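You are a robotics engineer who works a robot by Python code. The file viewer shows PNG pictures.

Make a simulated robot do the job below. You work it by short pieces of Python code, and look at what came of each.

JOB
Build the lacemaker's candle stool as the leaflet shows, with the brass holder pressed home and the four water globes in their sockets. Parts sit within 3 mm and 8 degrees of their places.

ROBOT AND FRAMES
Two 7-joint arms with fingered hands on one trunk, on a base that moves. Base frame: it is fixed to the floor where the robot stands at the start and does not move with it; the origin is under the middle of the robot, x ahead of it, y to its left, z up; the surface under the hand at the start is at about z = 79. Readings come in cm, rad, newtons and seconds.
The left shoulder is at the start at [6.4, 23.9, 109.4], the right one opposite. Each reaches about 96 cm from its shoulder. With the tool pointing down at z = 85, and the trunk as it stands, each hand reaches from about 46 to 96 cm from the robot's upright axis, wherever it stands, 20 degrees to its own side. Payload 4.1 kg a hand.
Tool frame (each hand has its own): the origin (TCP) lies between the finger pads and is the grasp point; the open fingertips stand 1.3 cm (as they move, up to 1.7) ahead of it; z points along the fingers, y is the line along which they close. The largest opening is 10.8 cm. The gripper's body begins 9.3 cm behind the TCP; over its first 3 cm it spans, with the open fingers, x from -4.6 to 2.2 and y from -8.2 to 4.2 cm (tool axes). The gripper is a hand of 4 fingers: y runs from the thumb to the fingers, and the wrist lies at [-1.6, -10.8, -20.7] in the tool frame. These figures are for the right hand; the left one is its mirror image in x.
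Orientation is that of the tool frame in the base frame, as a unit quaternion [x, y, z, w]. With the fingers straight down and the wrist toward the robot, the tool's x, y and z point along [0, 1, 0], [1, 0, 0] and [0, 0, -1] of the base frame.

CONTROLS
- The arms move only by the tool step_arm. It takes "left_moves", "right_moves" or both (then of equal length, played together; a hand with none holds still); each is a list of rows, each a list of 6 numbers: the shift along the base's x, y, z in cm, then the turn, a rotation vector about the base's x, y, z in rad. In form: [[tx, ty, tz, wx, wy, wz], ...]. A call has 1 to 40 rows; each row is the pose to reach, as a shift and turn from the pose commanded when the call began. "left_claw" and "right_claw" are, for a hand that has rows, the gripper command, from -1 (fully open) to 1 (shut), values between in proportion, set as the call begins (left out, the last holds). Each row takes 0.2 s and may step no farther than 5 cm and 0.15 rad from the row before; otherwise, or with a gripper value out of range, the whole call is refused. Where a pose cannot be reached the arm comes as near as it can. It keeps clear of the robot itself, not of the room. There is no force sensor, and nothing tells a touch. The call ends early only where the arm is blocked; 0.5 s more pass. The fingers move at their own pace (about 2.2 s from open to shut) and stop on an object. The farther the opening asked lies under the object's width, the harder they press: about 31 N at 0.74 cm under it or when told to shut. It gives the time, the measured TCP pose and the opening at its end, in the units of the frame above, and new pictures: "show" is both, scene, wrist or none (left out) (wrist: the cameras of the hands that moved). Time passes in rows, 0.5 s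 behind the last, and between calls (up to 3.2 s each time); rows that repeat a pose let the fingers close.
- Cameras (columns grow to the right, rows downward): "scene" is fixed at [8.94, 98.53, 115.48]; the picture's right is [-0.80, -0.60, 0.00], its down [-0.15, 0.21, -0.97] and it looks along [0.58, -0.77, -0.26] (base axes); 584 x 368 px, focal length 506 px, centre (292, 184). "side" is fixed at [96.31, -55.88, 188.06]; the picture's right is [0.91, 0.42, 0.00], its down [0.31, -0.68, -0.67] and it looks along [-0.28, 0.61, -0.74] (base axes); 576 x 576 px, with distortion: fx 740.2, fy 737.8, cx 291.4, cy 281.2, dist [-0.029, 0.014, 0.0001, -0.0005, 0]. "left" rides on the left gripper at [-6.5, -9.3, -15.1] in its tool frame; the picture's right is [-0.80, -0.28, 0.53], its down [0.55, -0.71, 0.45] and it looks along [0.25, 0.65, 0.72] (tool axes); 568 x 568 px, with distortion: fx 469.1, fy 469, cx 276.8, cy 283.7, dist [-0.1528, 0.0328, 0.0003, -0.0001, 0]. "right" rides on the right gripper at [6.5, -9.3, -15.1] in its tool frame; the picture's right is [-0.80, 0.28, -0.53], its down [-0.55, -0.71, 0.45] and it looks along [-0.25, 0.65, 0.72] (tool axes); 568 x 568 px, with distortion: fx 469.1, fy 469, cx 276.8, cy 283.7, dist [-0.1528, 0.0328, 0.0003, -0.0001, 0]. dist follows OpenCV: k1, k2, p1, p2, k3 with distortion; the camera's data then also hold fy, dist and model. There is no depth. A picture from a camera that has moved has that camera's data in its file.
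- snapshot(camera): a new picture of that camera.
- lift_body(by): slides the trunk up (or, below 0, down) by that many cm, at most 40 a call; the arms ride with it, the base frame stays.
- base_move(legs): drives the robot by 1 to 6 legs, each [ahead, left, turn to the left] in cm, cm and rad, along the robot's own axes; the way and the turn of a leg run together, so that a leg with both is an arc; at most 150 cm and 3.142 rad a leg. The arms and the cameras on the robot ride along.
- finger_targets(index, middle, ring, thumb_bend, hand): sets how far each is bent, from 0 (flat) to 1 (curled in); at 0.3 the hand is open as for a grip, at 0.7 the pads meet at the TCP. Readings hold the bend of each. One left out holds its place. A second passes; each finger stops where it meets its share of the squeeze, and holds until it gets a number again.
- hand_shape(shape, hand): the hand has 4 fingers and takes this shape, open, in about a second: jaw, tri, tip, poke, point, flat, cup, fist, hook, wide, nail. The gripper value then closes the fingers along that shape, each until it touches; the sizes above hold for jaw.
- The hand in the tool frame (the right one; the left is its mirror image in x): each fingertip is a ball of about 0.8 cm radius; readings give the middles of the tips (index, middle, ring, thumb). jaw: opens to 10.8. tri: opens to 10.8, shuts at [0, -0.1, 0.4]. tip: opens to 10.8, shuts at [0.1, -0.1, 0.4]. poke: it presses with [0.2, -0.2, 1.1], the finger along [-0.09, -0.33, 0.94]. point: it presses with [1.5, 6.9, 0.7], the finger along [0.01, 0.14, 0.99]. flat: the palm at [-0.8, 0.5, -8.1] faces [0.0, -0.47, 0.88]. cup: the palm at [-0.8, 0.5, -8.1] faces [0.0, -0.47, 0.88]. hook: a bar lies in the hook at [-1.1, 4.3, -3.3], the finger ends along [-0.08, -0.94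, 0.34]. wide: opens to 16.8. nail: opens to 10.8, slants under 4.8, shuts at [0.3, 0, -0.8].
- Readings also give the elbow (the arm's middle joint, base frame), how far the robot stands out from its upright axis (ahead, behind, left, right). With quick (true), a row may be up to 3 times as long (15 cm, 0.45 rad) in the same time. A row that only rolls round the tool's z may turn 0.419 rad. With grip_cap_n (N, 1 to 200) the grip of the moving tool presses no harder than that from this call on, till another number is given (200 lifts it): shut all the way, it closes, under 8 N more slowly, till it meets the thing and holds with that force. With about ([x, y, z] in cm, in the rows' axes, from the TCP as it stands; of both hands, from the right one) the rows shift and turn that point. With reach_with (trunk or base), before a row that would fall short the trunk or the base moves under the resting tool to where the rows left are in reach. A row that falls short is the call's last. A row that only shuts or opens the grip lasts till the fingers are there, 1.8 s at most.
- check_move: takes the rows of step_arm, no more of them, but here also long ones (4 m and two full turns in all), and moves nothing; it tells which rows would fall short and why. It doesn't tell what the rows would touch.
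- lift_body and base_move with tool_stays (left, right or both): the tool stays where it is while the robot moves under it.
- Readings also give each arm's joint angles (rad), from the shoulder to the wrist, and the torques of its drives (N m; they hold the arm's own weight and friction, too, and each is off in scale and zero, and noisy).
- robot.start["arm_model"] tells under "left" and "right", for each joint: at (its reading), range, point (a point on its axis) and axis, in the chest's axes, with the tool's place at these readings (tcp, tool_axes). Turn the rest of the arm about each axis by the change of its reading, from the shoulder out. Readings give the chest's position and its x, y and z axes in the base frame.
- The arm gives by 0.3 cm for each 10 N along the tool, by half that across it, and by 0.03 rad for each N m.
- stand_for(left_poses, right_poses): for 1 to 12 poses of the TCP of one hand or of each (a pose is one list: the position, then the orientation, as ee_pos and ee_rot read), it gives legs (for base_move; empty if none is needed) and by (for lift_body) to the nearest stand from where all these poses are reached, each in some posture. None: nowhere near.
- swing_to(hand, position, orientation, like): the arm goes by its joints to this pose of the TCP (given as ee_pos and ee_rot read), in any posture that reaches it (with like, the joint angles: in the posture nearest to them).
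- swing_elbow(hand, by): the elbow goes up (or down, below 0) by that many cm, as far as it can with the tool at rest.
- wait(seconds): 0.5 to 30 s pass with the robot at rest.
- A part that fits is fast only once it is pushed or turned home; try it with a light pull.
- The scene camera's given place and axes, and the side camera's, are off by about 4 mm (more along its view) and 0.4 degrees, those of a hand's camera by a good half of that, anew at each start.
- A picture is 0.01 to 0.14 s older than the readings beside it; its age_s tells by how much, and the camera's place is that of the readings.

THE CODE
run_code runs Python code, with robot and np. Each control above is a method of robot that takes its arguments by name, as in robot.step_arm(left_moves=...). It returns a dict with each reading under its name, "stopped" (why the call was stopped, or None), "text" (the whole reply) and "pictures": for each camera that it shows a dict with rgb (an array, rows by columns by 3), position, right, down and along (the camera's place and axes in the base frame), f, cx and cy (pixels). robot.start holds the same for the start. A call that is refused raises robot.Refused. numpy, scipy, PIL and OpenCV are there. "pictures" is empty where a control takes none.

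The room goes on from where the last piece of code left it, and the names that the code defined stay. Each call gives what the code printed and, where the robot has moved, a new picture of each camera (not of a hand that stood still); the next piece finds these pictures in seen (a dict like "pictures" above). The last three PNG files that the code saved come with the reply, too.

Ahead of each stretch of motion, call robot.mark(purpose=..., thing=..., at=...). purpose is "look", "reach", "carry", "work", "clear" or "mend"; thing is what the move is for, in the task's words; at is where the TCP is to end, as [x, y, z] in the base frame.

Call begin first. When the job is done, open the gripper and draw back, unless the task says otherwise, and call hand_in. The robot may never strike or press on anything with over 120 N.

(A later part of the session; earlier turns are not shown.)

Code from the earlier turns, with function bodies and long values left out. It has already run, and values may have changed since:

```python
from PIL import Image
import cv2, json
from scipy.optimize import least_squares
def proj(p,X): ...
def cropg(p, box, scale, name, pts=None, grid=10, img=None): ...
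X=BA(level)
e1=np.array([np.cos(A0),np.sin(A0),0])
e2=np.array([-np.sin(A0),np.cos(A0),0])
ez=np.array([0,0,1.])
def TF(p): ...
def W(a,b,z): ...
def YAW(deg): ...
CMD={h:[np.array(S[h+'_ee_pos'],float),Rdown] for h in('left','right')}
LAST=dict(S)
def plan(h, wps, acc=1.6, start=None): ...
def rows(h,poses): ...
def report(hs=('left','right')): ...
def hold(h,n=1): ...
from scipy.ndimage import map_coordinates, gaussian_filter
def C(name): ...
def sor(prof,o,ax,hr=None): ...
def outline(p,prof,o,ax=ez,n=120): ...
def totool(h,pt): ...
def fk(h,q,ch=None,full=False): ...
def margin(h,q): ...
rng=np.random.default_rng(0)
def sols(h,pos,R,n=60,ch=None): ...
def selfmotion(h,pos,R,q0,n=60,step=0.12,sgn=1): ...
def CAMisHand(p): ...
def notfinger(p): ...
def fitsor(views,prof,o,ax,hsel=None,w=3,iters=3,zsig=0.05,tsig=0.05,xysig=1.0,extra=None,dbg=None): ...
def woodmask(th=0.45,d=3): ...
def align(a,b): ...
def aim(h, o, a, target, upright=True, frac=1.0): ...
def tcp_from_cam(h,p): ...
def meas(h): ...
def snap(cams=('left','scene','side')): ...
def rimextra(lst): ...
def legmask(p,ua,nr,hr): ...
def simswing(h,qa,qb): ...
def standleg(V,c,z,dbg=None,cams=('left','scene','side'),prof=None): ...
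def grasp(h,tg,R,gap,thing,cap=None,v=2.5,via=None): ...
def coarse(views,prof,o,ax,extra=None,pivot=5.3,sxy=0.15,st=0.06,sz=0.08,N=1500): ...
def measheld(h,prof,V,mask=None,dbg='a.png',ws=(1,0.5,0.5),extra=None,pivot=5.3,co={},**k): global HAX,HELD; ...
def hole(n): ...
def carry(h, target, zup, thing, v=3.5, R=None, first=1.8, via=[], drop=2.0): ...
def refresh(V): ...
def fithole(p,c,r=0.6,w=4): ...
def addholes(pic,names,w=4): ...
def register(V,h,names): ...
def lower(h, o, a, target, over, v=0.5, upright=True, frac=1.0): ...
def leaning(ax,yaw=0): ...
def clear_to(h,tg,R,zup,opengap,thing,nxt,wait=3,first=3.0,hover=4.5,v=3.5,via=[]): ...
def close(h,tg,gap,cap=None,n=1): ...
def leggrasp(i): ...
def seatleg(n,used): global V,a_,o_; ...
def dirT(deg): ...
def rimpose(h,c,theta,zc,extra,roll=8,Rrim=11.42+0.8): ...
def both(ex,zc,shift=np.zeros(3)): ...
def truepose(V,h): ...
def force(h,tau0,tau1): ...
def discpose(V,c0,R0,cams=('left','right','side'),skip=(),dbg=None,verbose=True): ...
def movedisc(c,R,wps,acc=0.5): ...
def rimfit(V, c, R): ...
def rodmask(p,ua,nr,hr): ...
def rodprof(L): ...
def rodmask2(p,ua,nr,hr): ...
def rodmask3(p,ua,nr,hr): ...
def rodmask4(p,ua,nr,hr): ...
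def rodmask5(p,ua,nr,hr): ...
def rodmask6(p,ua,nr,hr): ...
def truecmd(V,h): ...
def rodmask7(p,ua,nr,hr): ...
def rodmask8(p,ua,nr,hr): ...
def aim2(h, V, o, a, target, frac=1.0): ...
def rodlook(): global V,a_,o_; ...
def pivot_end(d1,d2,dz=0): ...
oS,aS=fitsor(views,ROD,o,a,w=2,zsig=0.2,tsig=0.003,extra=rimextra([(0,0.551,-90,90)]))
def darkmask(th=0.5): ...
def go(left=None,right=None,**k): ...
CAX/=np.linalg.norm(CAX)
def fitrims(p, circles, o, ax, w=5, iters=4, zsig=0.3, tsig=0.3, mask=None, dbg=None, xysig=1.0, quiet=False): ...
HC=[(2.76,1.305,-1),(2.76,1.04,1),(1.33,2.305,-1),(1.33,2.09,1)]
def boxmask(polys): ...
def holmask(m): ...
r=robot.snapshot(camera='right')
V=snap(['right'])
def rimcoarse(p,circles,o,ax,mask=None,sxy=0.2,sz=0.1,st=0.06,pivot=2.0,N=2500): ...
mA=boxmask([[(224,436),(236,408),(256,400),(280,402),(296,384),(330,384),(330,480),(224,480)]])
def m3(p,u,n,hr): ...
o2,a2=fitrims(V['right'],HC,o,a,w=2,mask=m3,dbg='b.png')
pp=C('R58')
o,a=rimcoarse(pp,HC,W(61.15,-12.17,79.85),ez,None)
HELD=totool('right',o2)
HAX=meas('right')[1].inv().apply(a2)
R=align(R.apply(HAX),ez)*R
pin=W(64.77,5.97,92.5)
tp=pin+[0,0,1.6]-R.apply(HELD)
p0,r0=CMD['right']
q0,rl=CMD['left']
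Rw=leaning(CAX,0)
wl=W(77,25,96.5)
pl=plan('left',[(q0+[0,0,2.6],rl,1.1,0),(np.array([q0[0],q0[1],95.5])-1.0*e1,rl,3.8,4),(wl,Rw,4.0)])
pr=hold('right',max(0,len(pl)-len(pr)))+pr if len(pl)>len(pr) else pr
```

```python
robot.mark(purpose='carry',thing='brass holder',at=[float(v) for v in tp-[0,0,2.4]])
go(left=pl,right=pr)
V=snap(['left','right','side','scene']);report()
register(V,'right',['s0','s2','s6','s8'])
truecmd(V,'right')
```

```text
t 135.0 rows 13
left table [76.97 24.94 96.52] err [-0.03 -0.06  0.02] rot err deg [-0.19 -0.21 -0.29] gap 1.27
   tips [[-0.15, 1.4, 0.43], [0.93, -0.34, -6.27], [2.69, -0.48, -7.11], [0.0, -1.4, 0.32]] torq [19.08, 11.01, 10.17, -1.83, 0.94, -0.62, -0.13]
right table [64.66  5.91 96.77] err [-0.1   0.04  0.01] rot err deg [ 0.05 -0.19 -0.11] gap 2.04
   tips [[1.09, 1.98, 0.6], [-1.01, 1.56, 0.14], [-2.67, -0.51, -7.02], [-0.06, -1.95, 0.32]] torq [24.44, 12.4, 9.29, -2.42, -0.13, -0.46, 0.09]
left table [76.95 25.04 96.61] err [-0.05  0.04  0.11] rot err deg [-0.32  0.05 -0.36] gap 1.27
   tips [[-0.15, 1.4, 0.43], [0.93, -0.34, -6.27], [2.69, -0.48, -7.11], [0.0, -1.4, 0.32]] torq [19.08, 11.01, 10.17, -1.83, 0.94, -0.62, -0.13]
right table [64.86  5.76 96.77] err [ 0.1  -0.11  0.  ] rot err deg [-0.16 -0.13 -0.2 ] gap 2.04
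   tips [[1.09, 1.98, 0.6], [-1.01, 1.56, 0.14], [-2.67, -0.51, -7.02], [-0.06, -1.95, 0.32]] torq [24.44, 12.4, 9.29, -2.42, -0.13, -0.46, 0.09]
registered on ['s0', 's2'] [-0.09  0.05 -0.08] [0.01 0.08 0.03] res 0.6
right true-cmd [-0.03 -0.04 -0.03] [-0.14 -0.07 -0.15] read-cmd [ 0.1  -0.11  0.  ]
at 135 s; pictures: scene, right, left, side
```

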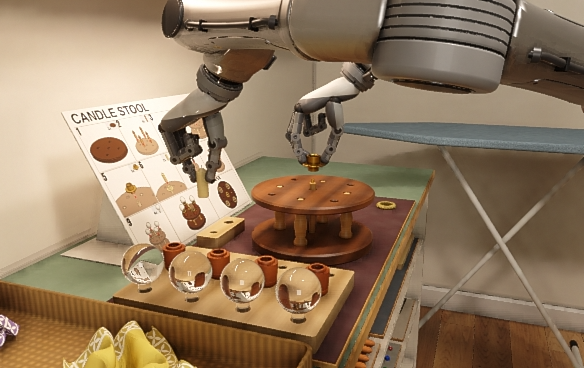

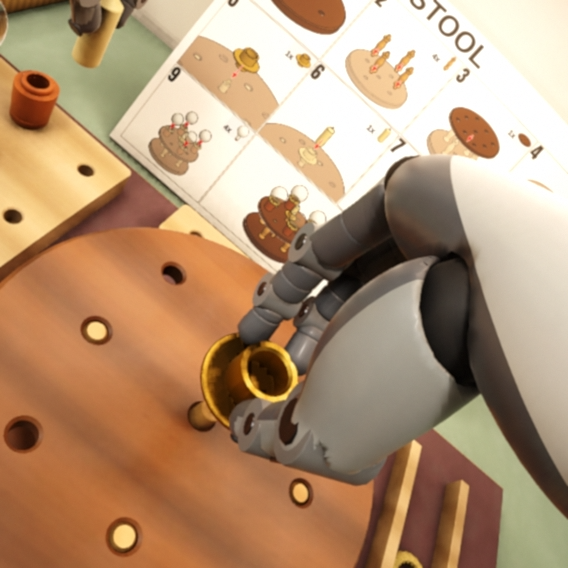

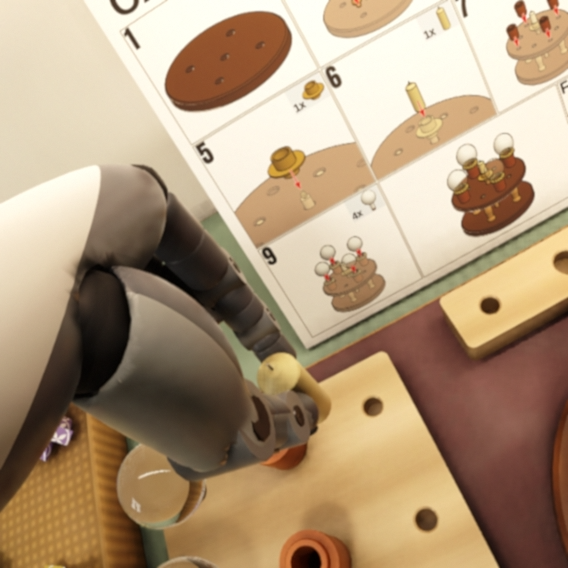

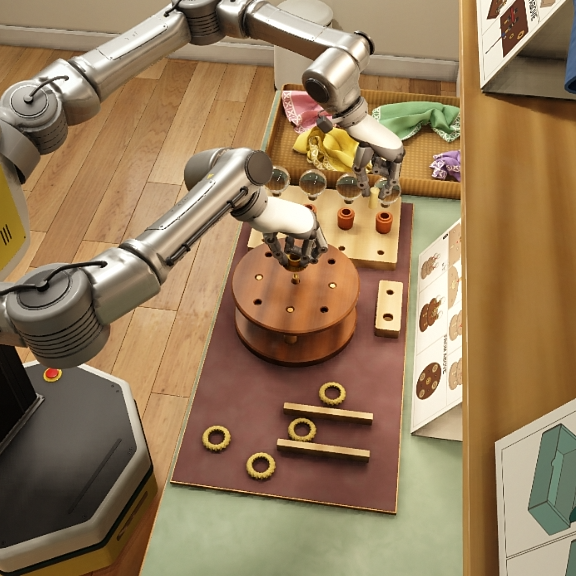

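```python
pR,RR=truepose(V,'right')
o=pR+RR.apply(HELD);a=RR.apply(HAX)
o,a=rimcoarse(V['right'],HC,o,a,m3,sxy=0.08,sz=0.05,st=0.03)
oH,aH=fitrims(V['right'],HC,o,a,w=2,mask=m3,zsig=0.1,dbg='b.png');print(RR.inv().apply(oH-pR),HELD,RR.inv().apply(aH),HAX)
HOL=[(0,0.85),(0.95,0.85),(1.05,2.3),(1.33,2.31),(1.33,1.305),(2.76,1.305)]
ROD=[(-1.19,0.59),(0,0.59),(0,0.25),(0.87,0.25)]
ims=[]
for c,hw in(('scene',20),('side',20),('right',50)):
    u=proj(V[c],(oH+oS)/2)[0];box=(int(u[0])-hw,int(u[1])-hw,int(u[0])+hw,int(u[1])+hw)
    ims.append(cropg(V[c],box,300/hw,None,np.vstack([outline(V[c],HOL,oH,aH,80),outline(V[c],ROD,oS,ez,40)])))
Image.fromarray(np.hstack(ims)).save('a.png');print(TF(oS))
```

```text
rims: origin [64.87  5.85 93.99] tilt [-1.67  1.5 ] res 0.2 n 138 [0.12, -0.0, 0.21, -0.35]
[-0.02 -0.01  2.75] [ 0.07 -0.12  2.66] [ 0.04  0.03 -1.  ] [ 0.01  0.06 -1.  ]
[64.77  5.96 91.65]
at 135 s; pictures: b.png, a.png
```

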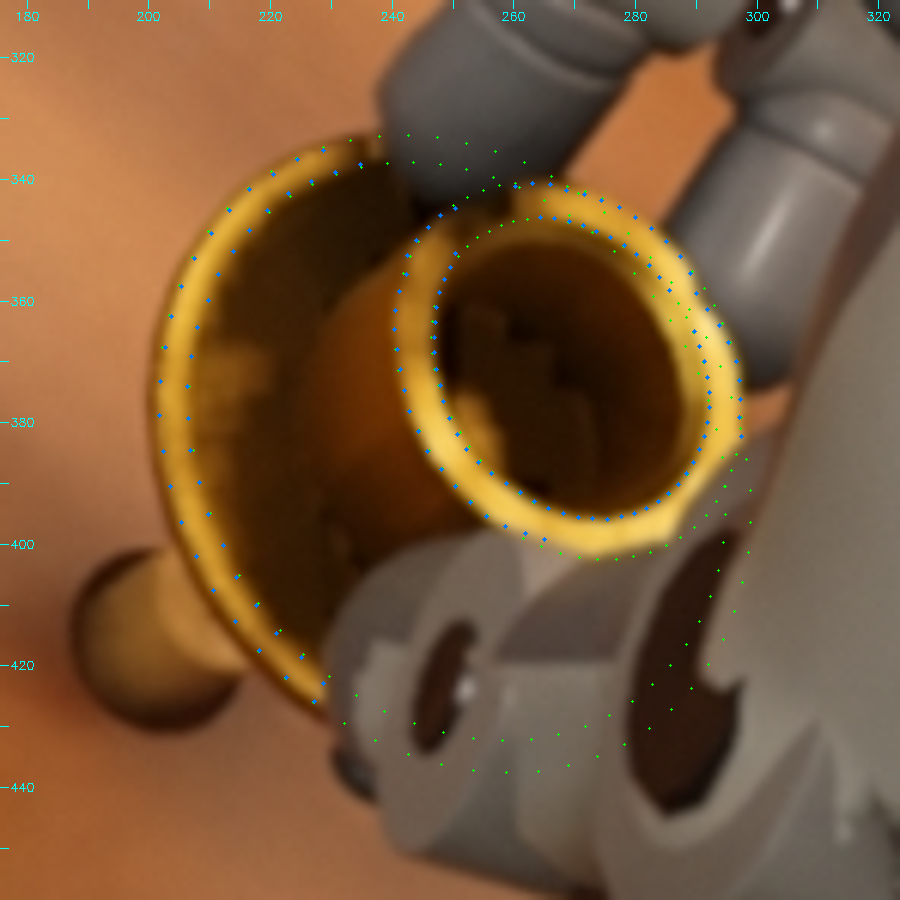

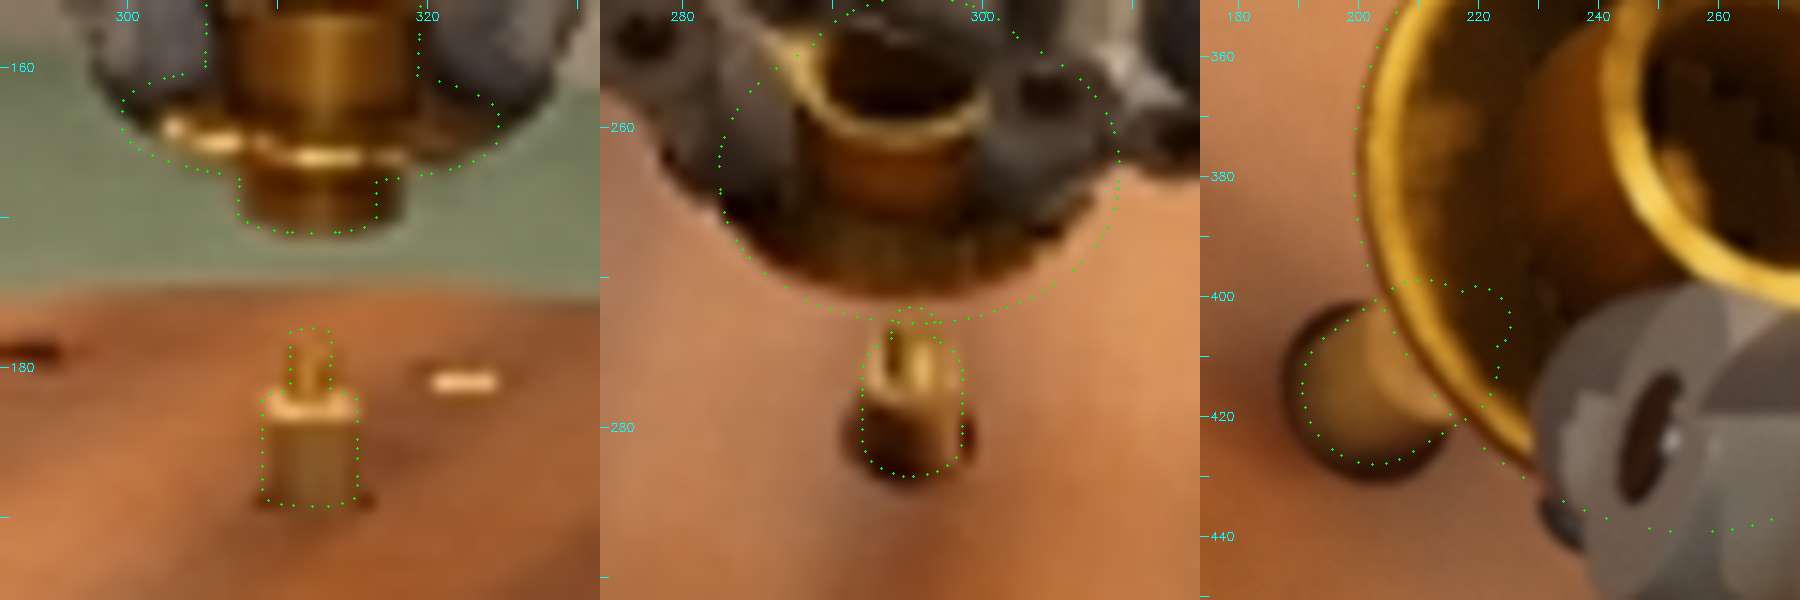

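```python
def edgepts(p,hr,o,a,n,sg,ww,sig=0.7):
    G=[gaussian_filter(p['rgb'][...,k].astype(float),sig) for k in range(3)]
    u=proj(p,sor(None,o,a,hr));s=np.arange(-ww,ww+.01,0.1);q=u[:,None]+n[:,None]*s[None,:,None]
    pr=np.stack([map_coordinates(g,[q[...,1],q[...,0]],order=3,mode='nearest') for g in G],-1);d=np.gradient(pr,axis=1)*10
    sg=np.broadcast_to(sg,(len(u),))
    e=np.where(sg[:,None]==0,np.linalg.norm(d,axis=-1),sg[:,None]*(d@np.array([.6,.6,0])))
    k=e.argmax(1);st=e.max(1);ok=(k>0)&(k<len(s)-1)&(st>3)
    return u+n*s[k][:,None],ok,st
ims=[]
for c,hw in(('scene',18),('side',18)):
    u=proj(V[c],oH+0.9*ez)[0];box=(int(u[0])-hw,int(u[1])-hw,int(u[0])+hw,int(u[1])+hw)
    ims.append(cropg(V[c],box,440/hw,None,None,grid=5))
Image.fromarray(np.hstack(ims)).save('a.png')
```

```text
at 135 s; pictures: a.png
```

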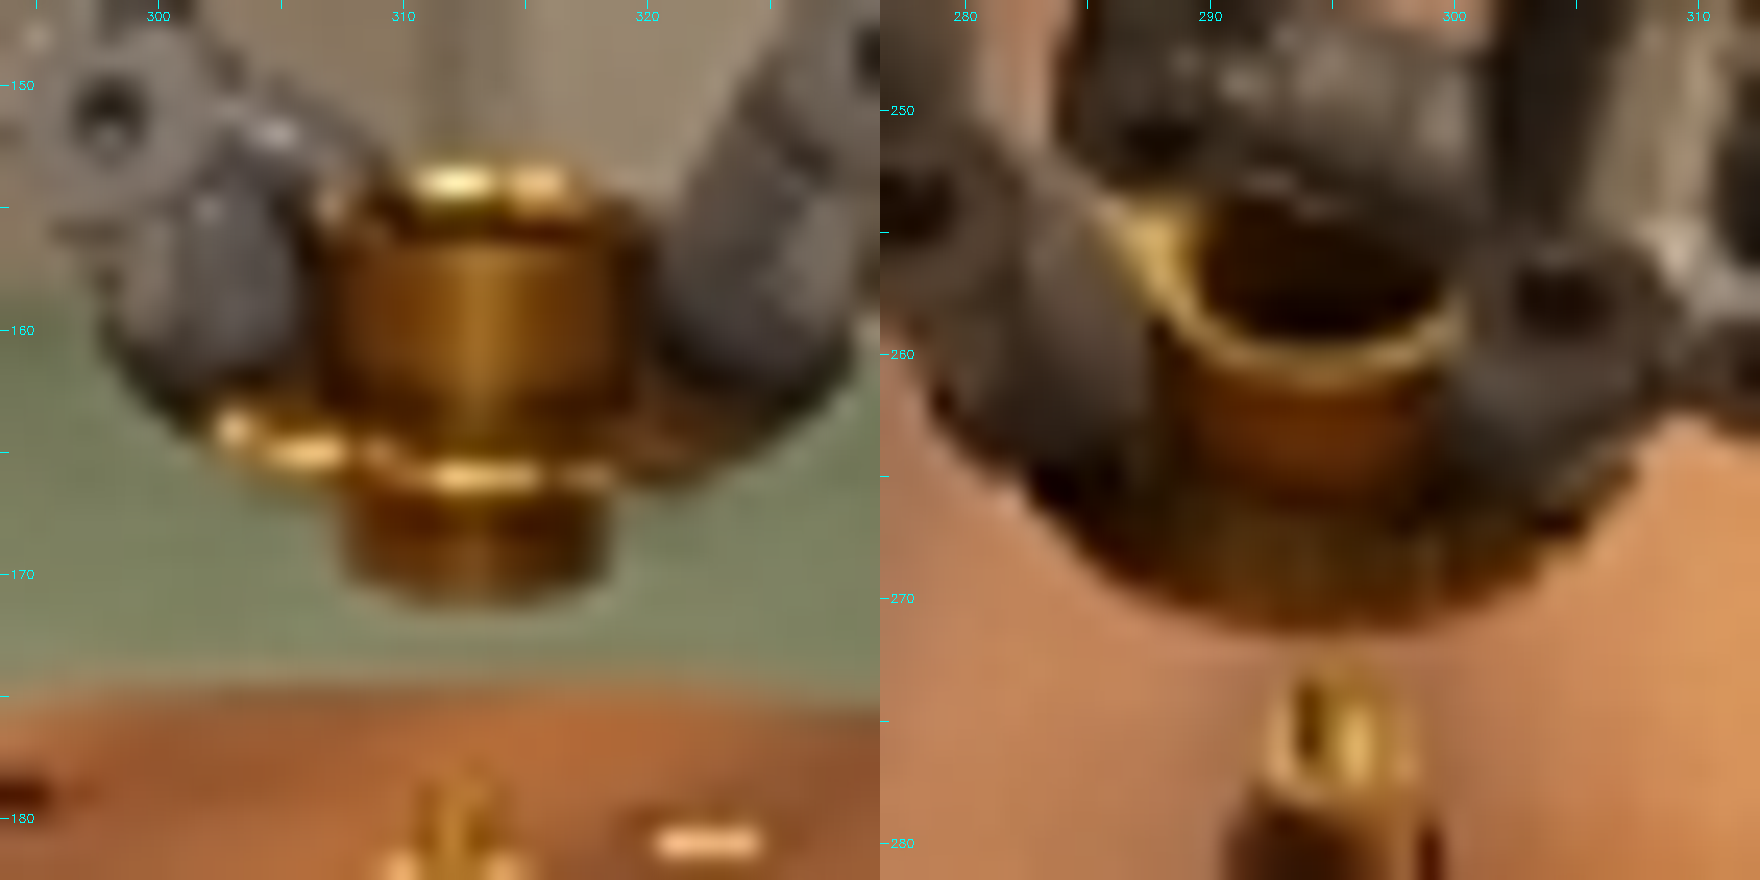

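```python
def triw(obs,x0):
    f=lambda x: np.concatenate([(proj(p,x)[0]-np.array(u))*np.array(w) for p,u,w in obs])
    r=least_squares(f,x0);return r.x,r.fun.round(2)
uc=proj(V['right'],oH+2.76*aH)[0];ud=proj(V['right'],oH+1.33*aH)[0]
ct,res=triw([(V['right'],uc,(1,1)),(V['scene'],(313.2,155.1),(2,1)),(V['side'],(294.4,255.3),(2,1))],oH+2.76*aH);print(TF(ct),res,TF(oH+2.76*aH))
cd,res=triw([(V['right'],ud,(.7,.7)),(V['scene'],(313.1,163.1),(2,1)),(V['side'],(294.7,261.6),(2,.7))],oH+1.33*aH);print(TF(cd),res,TF(oH+1.33*aH))
for z in(94.0,94.1,94.2,94.3):
    print(z,proj(V['scene'],W(64.65,5.98,z)),proj(V['side'],W(64.65,5.98,z)))
print(proj(V['scene'],oS),proj(V['side'],oS),proj(V['scene'],oS+[0,0,2.5]),proj(V['scene'],X['s4']),proj(V['side'],X['s4']))
o_,a_=fitsor([(V['right'],lambda p,u,n,hr:(u[:,0]+ (420-u[:,1])*0.5<212)&(hr[:,0]>-1.0),1),(V['scene'],None,1),(V['side'],lambda p,u,n,hr:(hr[:,0]>-0.8)&(hr[:,0]<0.1),.7)],[(-1.19,0.59),(0,0.59),(0,0.27),(0.87,0.27)],oS,ez,w=2,zsig=0.05,tsig=0.005,dbg='a.png')
```

```text
[64.61  5.99 96.96] [-0.17  0.19  0.1  -0.76  0.52  0.01] [64.79  5.92 96.75]
[64.67  5.94 95.49] [-0.32  0.48 -0.29 -0.98  0.41 -0.1 ] [64.83  5.89 95.32]
94.0 [[312.91 170.05]] [[294.76 267.11]]
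94.1 [[312.92 169.52]] [[294.77 266.72]]
94.2 [[312.92 168.99]] [[294.77 266.33]]
94.3 [[312.93 168.46]] [[294.77 265.94]]
[[312.19 182.28]] [[295.36 276.33]] [[312.32 169.19]] [[312.16 189.04]] [[295.25 281.11]]
fit: origin [64.84  5.95 91.29] shift [ 0.07 -0.   -0.35] tilt deg [-0.01 -0.01] med res 0.49 n [12, 121, 50]
at 135 s; pictures: a.png
```

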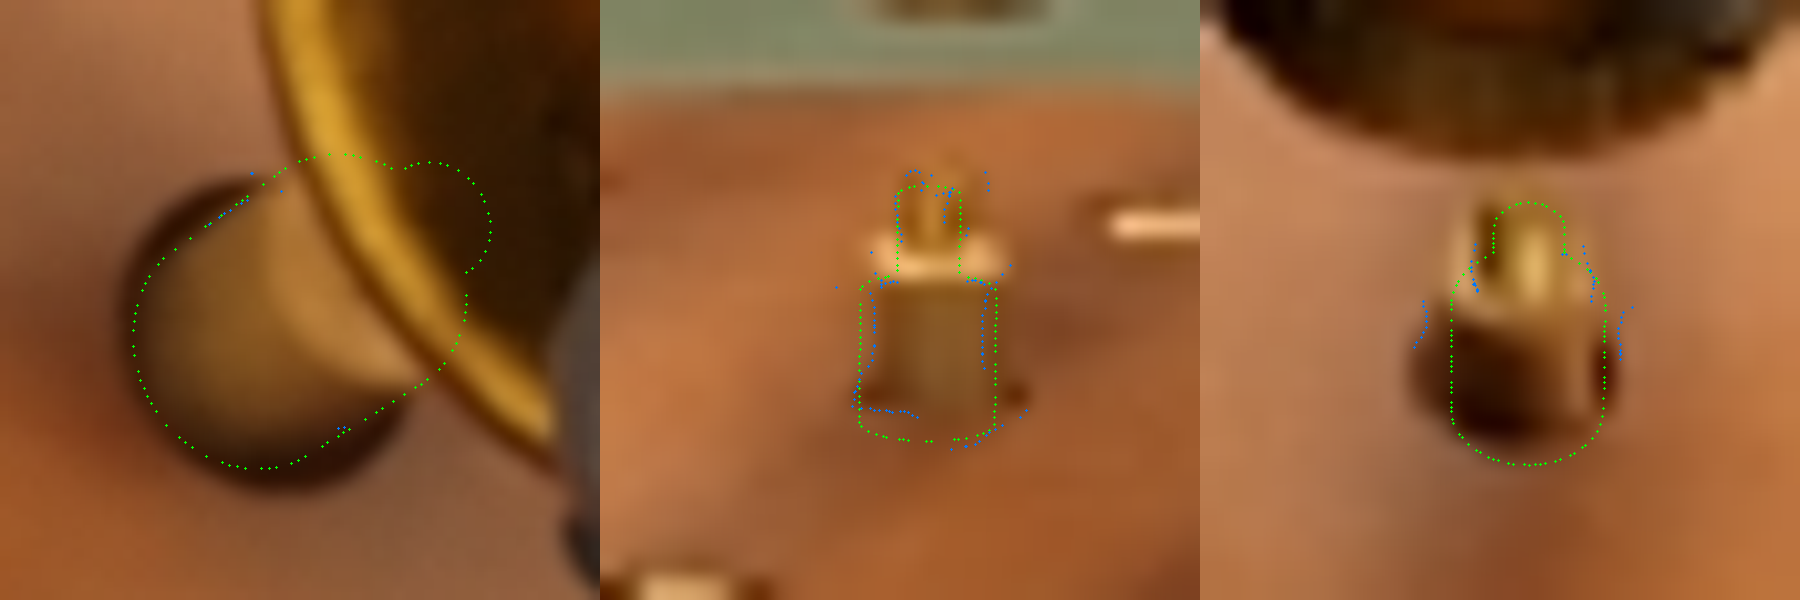

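```python
oH=W(64.66,5.93,94.03);aH=ez-0.021*e1+0.026*e2;aH/=np.linalg.norm(aH)
pR,RR=truepose(V,'right');HELD=RR.inv().apply(oH-pR);HAX=RR.inv().apply(aH);print(HELD,HAX)
tp,Rn=aim('right',oH,aH,W(64.77,5.96,92.85));print(TF(tp),TF(CMD['right'][0]))
go(right=plan('right',[(tp,Rn,0.6)]))
V=snap(['right','side','scene']);register(V,'right',['s0','s2','s6','s8']);pR,RR=truecmd(V,'right')
oH=pR+RR.apply(HELD);aH=RR.apply(HAX);print(TF(oH),TF(aH))
HOL=[(0,1.0),(1.1,1.0),(1.15,2.28),(1.42,2.28),(1.42,1.25),(2.88,1.28)]
def look(V,h,parts,c,hws=(18,18,55),name='a.png',cams=None,size=600):
    ims=[]
    for cam,hw in zip(cams or ('scene','side',h),hws):
        u=proj(V[cam],c)[0];box=(int(u[0])-hw,int(u[1])-hw,int(u[0])+hw,int(u[1])+hw)
        ims.append(cv2.resize(cropg(V[cam],box,size/2/hw,None,np.vstack([outline(V[cam],pf,o,a,50) for pf,o,a in parts]) if parts else None,grid=5 if hw<25 else 10),(size,size)))
    Image.fromarray(np.hstack(ims)).save(name)
look(V,'right',[(HOL,oH,aH),(ROD,oS,ez)],oH+0.3*ez)
look(V,'right',[],oH+0.3*ez,name='b.png',cams=('scene','side'),size=880)
```

```text
[ 0.09 -0.2   2.7 ] [ 0.04  0.04 -1.  ]
[64.92  5.83 95.57] [64.76  5.87 96.76]
t 136.1 rows 3
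right table [64.91  5.84 95.49] err [-0.01  0.01 -0.08] rot err deg [ 0.1  -0.01 -0.15] gap 2.04
   tips [[1.09, 1.98, 0.6], [-1.01, 1.56, 0.14], [-2.67, -0.51, -7.02], [-0.06, -1.95, 0.32]] torq [25.88, 11.99, 9.23, -2.38, -0.01, -0.56, -0.02]
registered on ['s0', 's2'] [ 0.    0.05 -0.11] [0.   0.01 0.02] res 0.7
right true-cmd [-0.05 -0.04 -0.04] [ 0.04  0.01 -0.08] read-cmd [ 0.06 -0.02 -0.09]
[64.75  5.98 92.84] [ 0. -0.  1.]
at 136 s; pictures: scene, right, side, a.png, b.png
```

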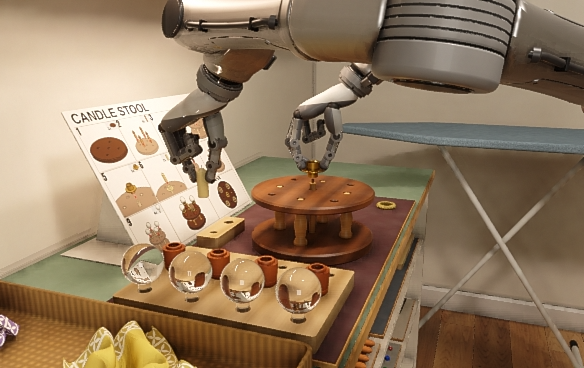

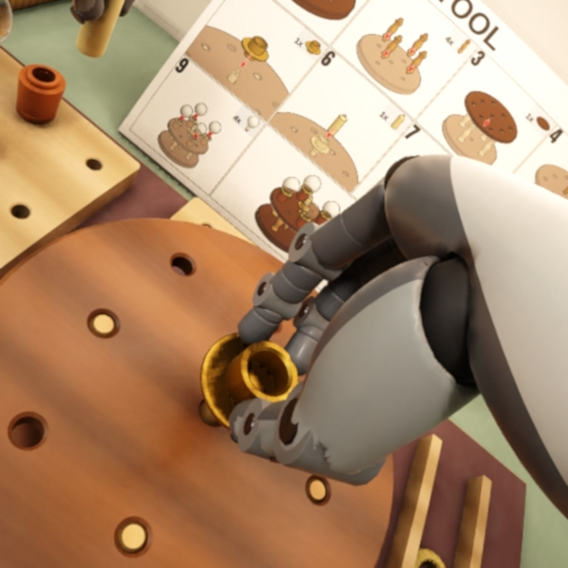

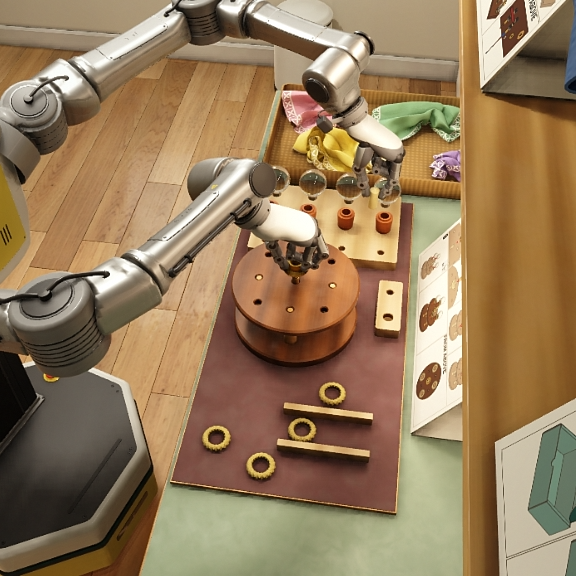

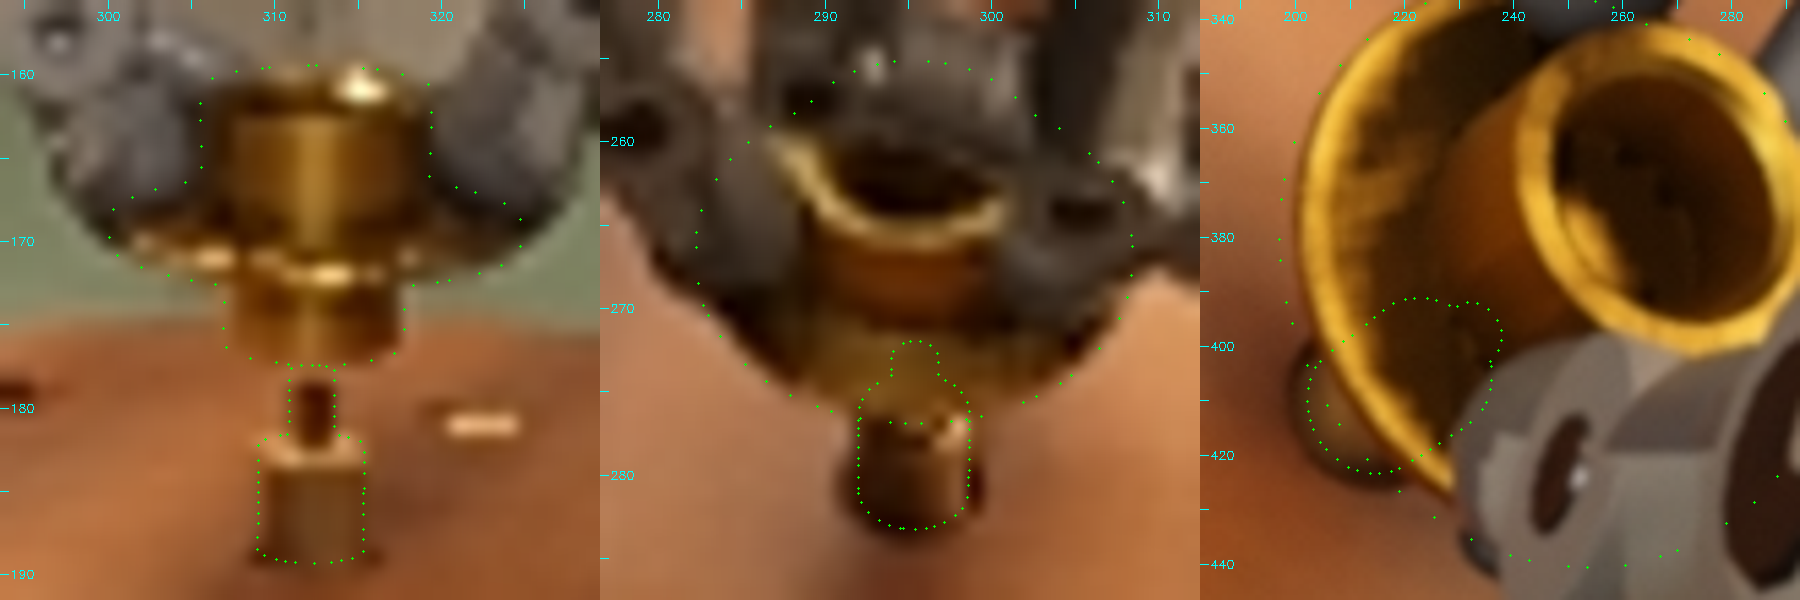

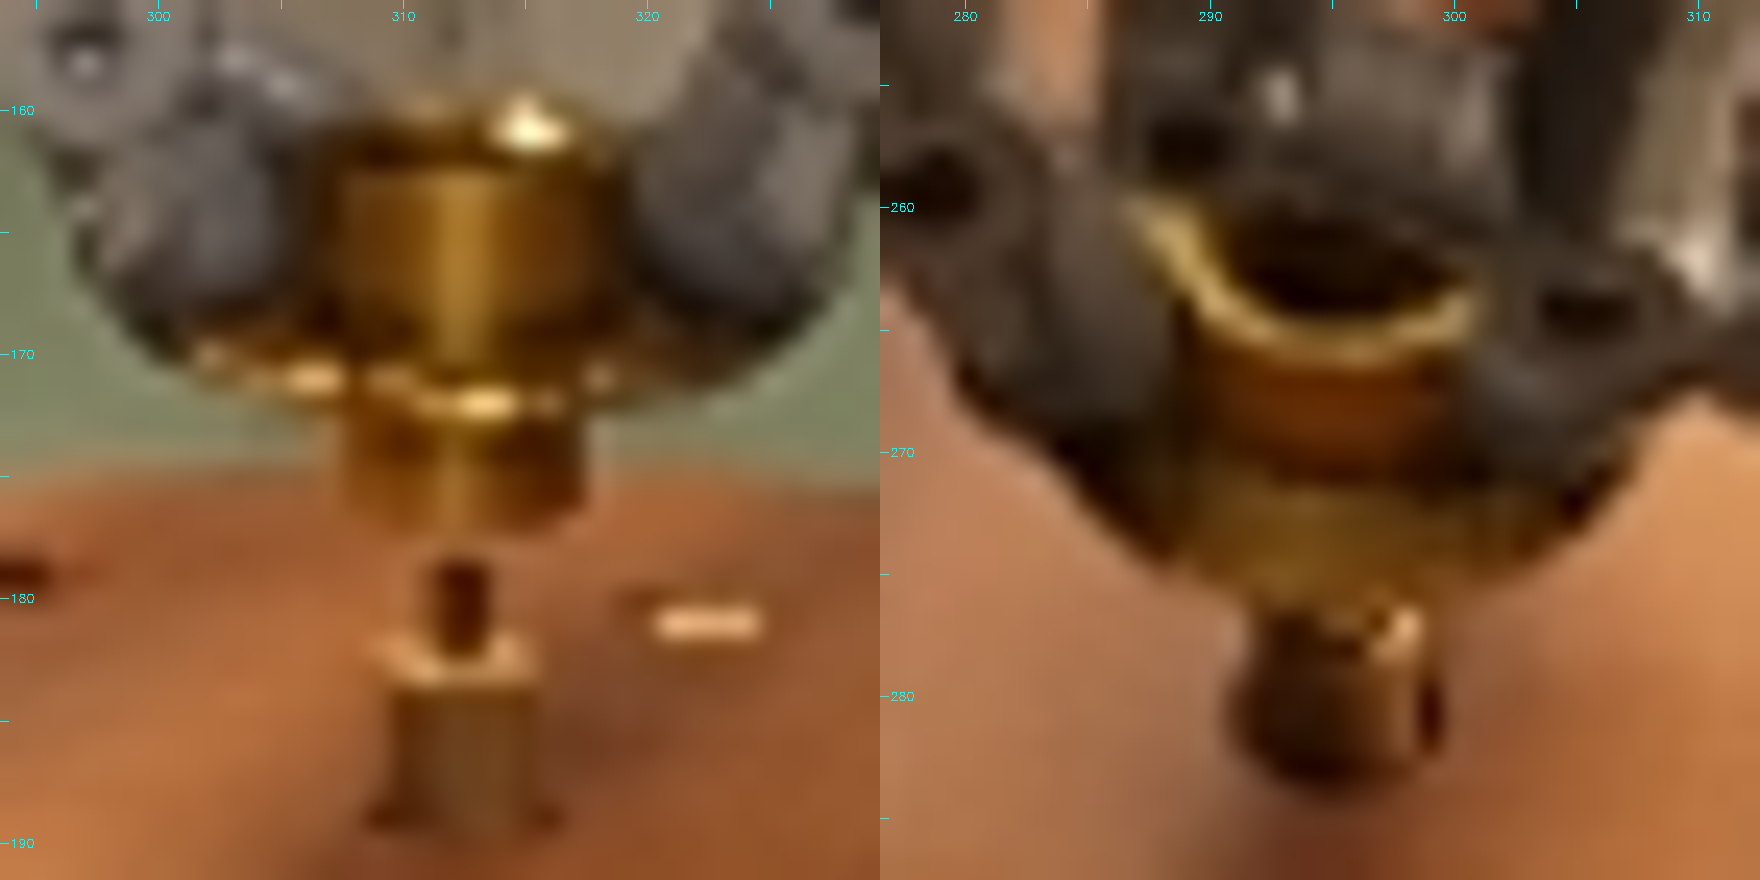

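```python
tau0=np.array(LAST['right_joint torques'])
robot.mark(purpose='work',thing='brass holder',at=[float(v) for v in CMD['right'][0]-[0,0,1.6]])
go(right=plan('right',[(CMD['right'][0]+[0,0,-1.2]+0.015*e1,None,0.35)]))
V=snap(['right','side','scene']);register(V,'right',['s0','s2','s6','s8']);pR,RR=truecmd(V,'right')
print('force',force('right',tau0,LAST['right_joint torques']))
oH=pR+RR.apply(HELD);aH=RR.apply(HAX);print(TF(oH),TF(aH))
look(V,'right',[(HOL,oH,aH),(ROD,oS,ez)],oH+0.5*ez)
```

```text
t 137.4 rows 4
right table [64.71  5.87 94.76] err [-0.23  0.04  0.39] rot err deg [ 0.26 -0.18 -0.15] gap 2.05
   tips [[1.09, 1.98, 0.6], [-0.98, 1.6, 0.22], [-2.67, -0.51, -7.02], [-0.06, -1.95, 0.32]] torq [21.77, 8.93, 6.69, -2.36, 0.08, -0.26, -0.28]
registered on ['s0', 's2'] [-0.04 -0.06 -0.  ] [-0.03  0.02 -0.01] res 0.1
right true-cmd [-0.22 -0.03  0.42] [ 0.22 -0.13 -0.09] read-cmd [-0.24 -0.11  0.41]
force [ 2.39  3.07 -8.81]
[64.61  5.99 92.1 ] [-0.   -0.01  1.  ]
at 137 s; pictures: scene, right, side, a.png
```

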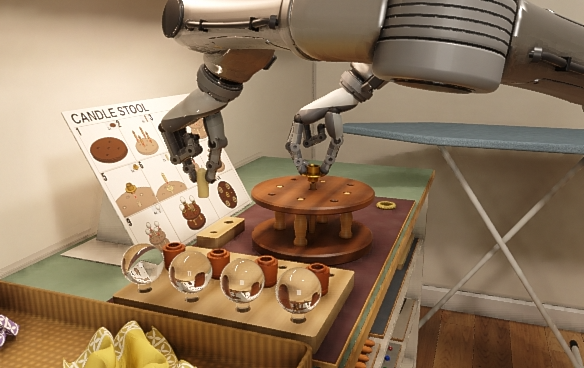

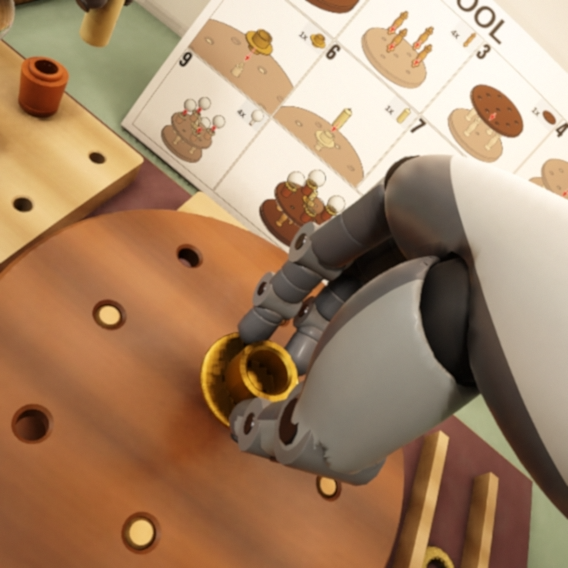

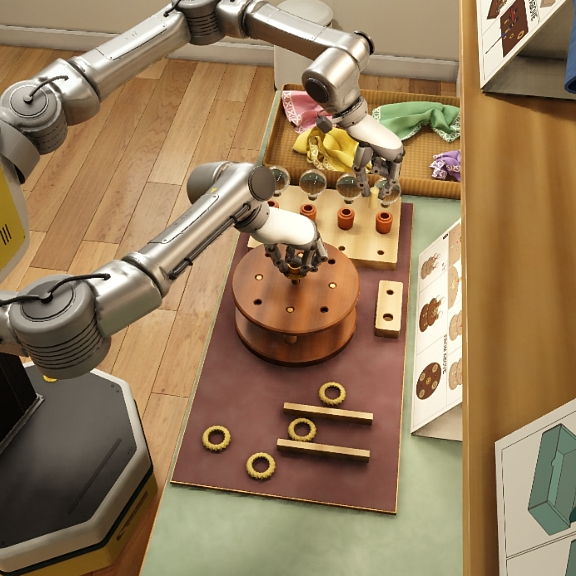

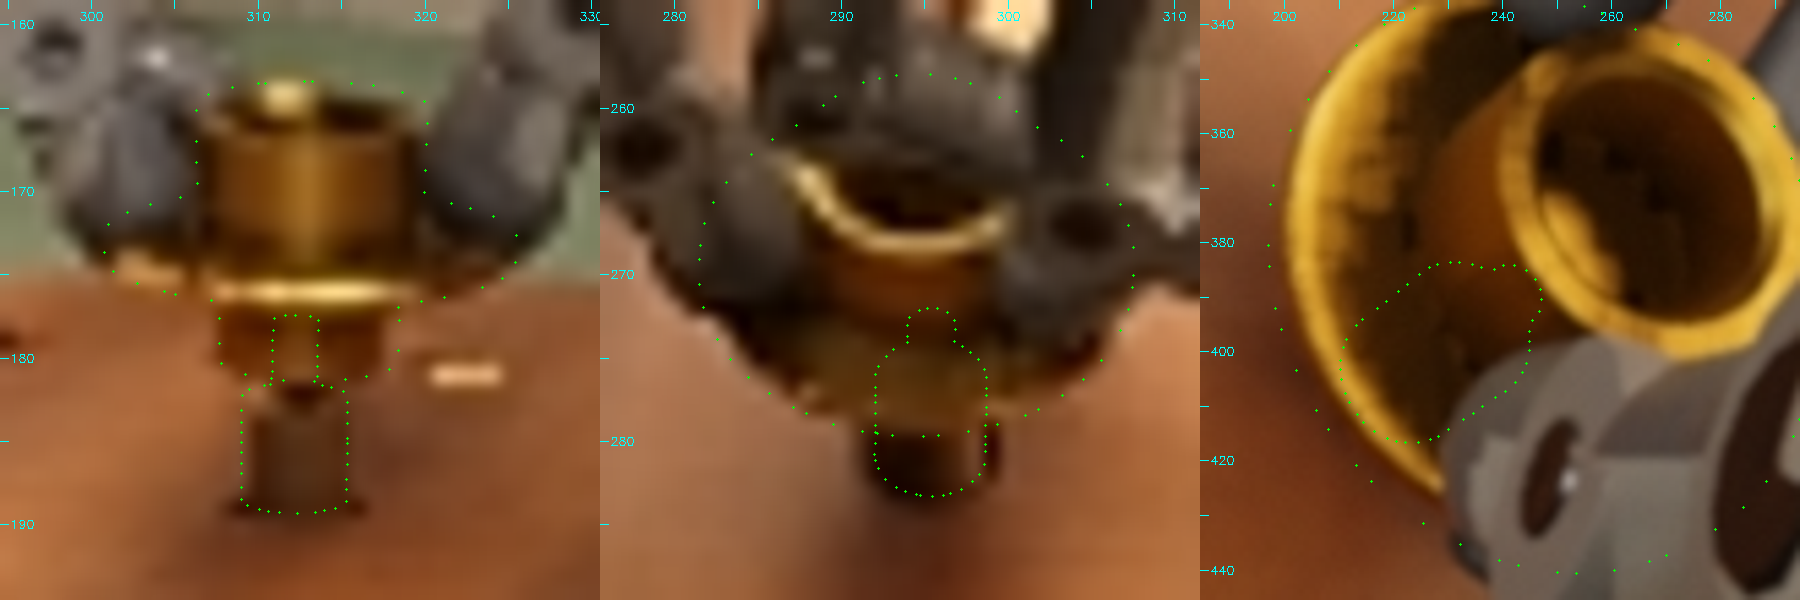

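```python
go(right=plan('right',[(CMD['right'][0]+[0,0,-0.85]+0.3*e1,None,0.3)]))
V=snap(['right','side','scene']);register(V,'right',['s0','s2','s6','s8']);pR,RR=truecmd(V,'right')
print('force',force('right',tau0,LAST['right_joint torques']))
oH=pR+RR.apply(HELD);aH=RR.apply(HAX);print(TF(oH),TF(aH))
look(V,'right',[(HOL,oS,ez),(ROD,oS,ez)],oS+0.8*ez)
look(V,'right',[],oS+0.8*ez,name='b.png',cams=('scene','side'),size=880)
```

```text
t 138.7 rows 4
right table [64.87  5.88 94.2 ] err [-0.37  0.05  0.68] rot err deg [ 0.42 -0.2  -0.05] gap 2.05
   tips [[1.09, 1.98, 0.6], [-0.98, 1.6, 0.22], [-2.67, -0.51, -7.02], [-0.06, -1.95, 0.32]] torq [17.81, 8.38, 3.53, -1.21, -0.13, 0.24, -0.23]
registered on ['s0', 's2'] [-0.03  0.19 -0.16] [0.04 0.03 0.03] res 0.7
right true-cmd [-0.37 -0.    0.71] [ 0.33  0.04 -0.03] read-cmd [-0.12  0.08  0.71]
force [  0.72   1.09 -15.36]
[64.74  6.02 91.53] [ 0.   -0.01  1.  ]
at 139 s; pictures: scene, right, side, a.png, b.png
```

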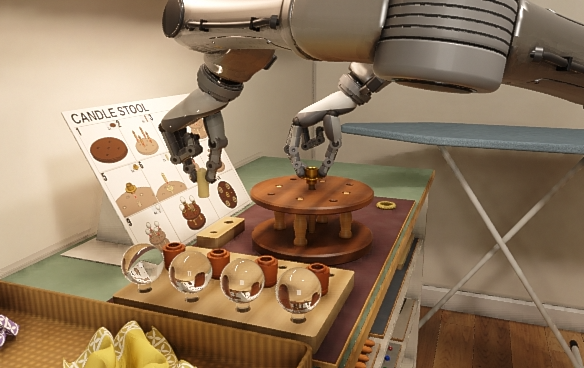

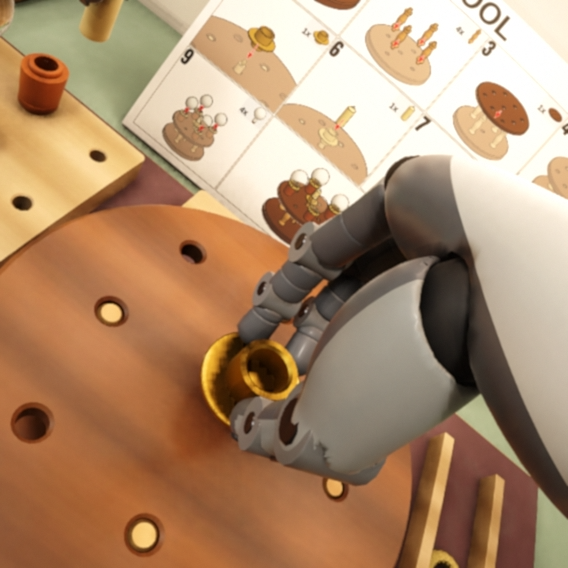

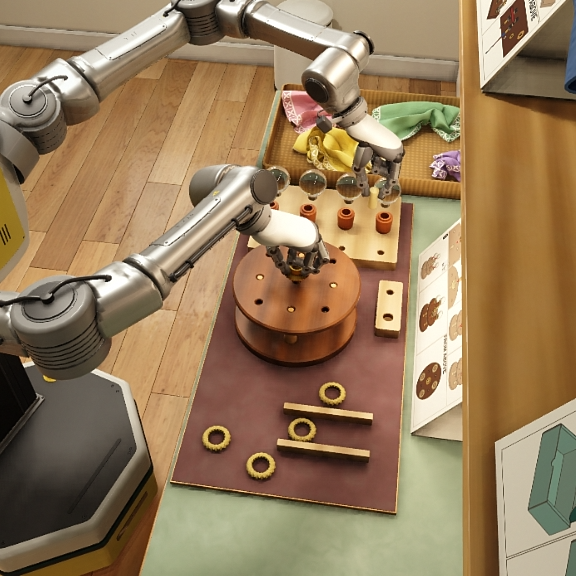

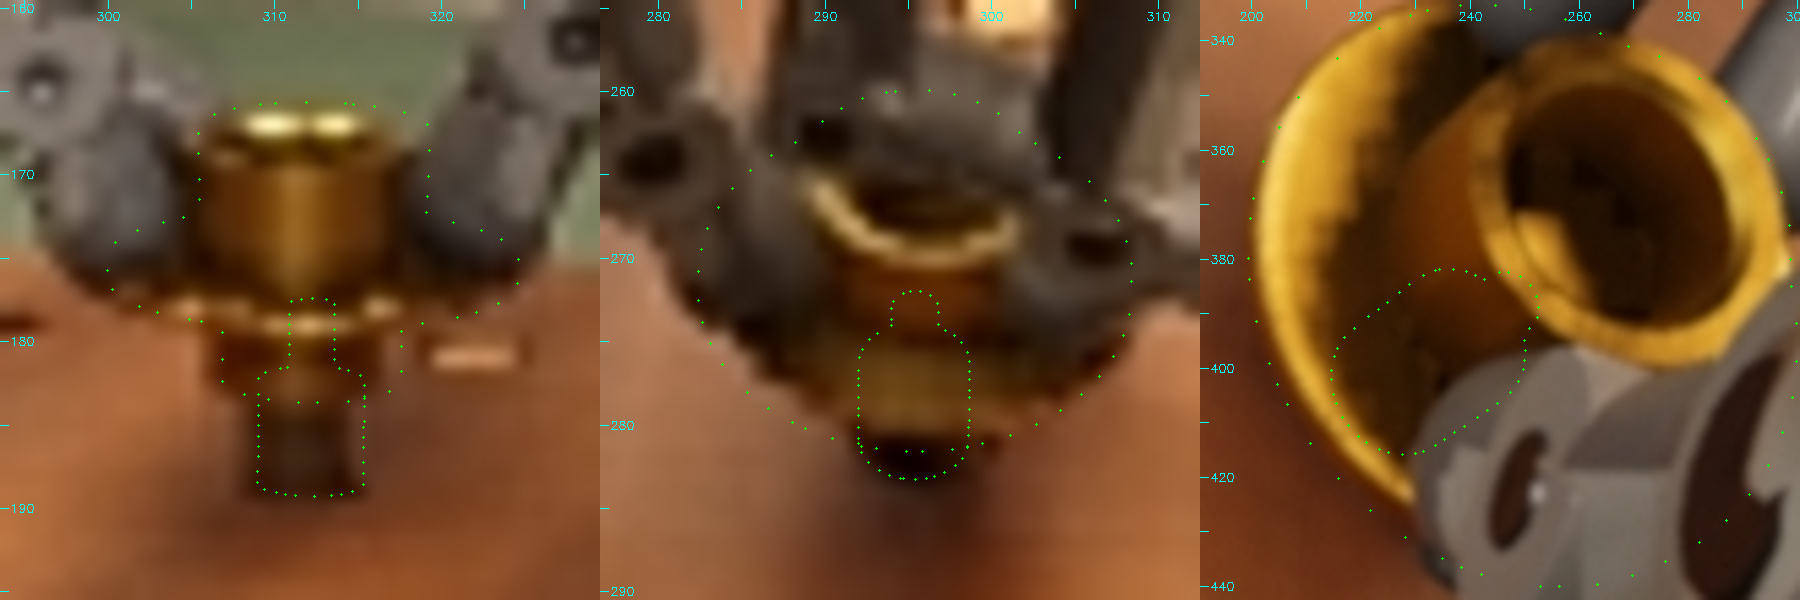

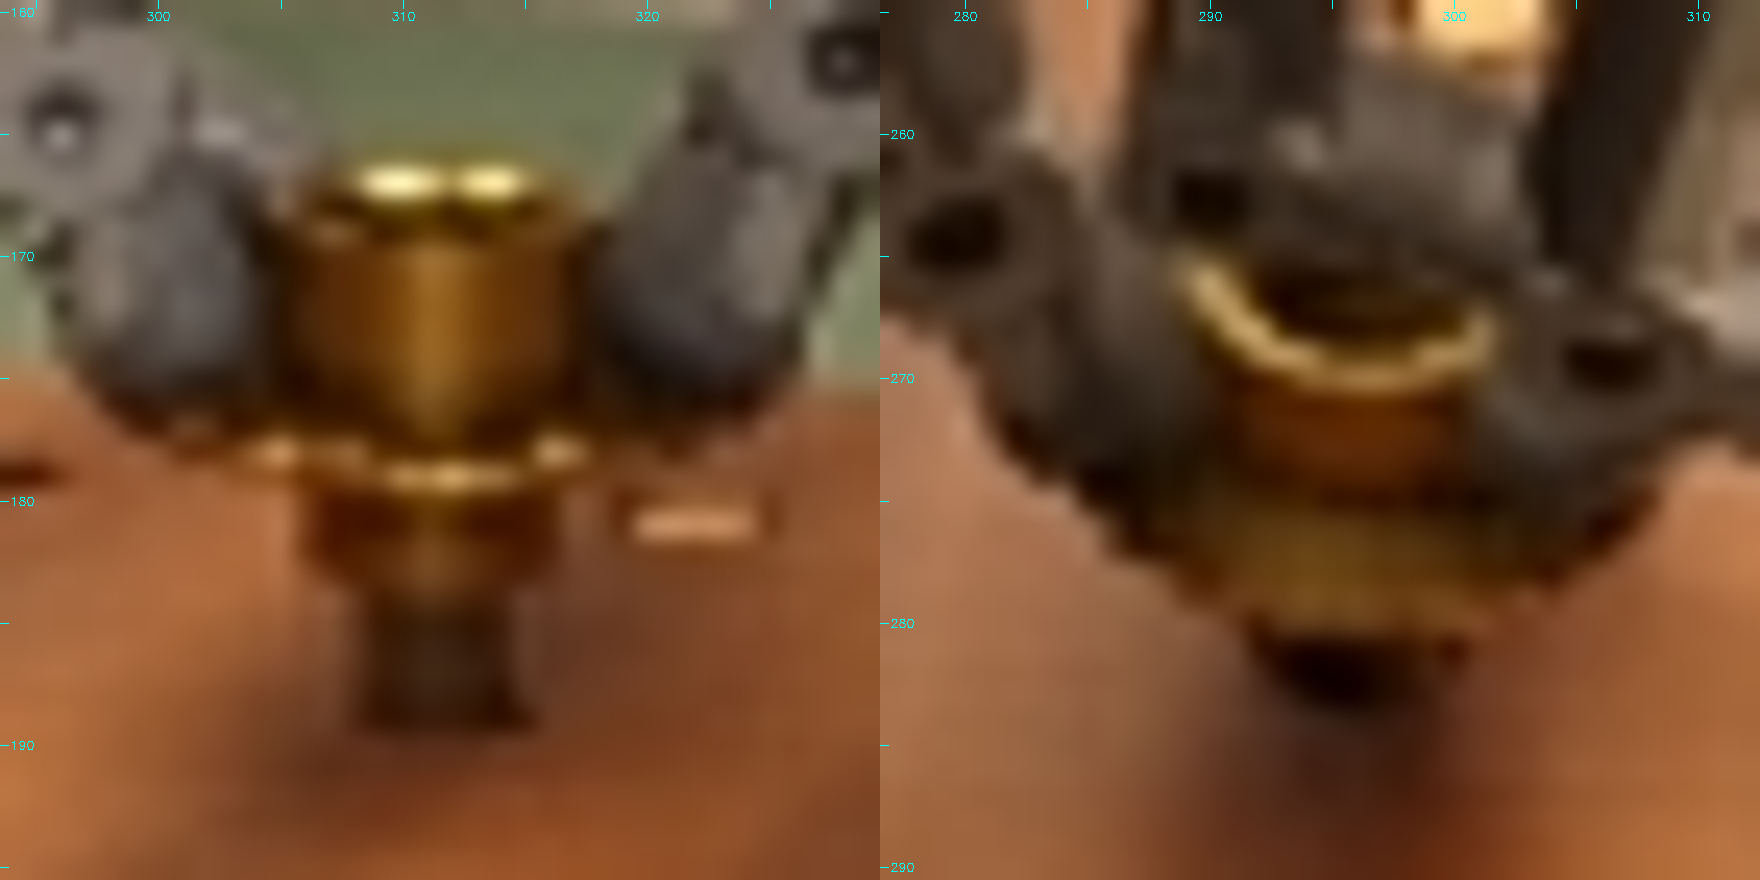

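```python
go(right=plan('right',[(CMD['right'][0]+[0,0,-0.35]+0.02*e1,None,0.3)]))
V=snap(['right','side','scene']);register(V,'right',['s0','s2','s6','s8']);pR,RR=truecmd(V,'right')
print('force',force('right',tau0,LAST['right_joint torques']))
oH=pR+RR.apply(HELD);aH=RR.apply(HAX);print(TF(oH),TF(aH))
Vp=V
look(V,'right',[],oS+0.8*ez,name='b.png',cams=('scene','side'),size=880)
```

```text
t 139.7 rows 2
right table [64.92  5.9  94.15] err [-0.34  0.07  0.98] rot err deg [ 0.5  -0.12 -0.05] gap 2.14
   tips [[1.09, 1.98, 0.6], [-0.98, 1.6, 0.22], [-2.67, -0.51, -7.02], [-0.13, -1.89, 0.17]] torq [14.26, 5.49, 1.29, -1.71, -0.16, 0.66, -0.36]
registered on ['s0', 's2'] [-0.    0.23 -0.1 ] [0.05 0.01 0.03] res 0.6
right true-cmd [-0.4  -0.    1.02] [ 0.44 -0.11 -0.05] read-cmd [-0.17  0.14  1.07]
force [  4.06   4.47 -23.48]
[64.74  6.03 91.49] [-0.   -0.01  1.  ]
at 140 s; pictures: scene, side, b.png
```

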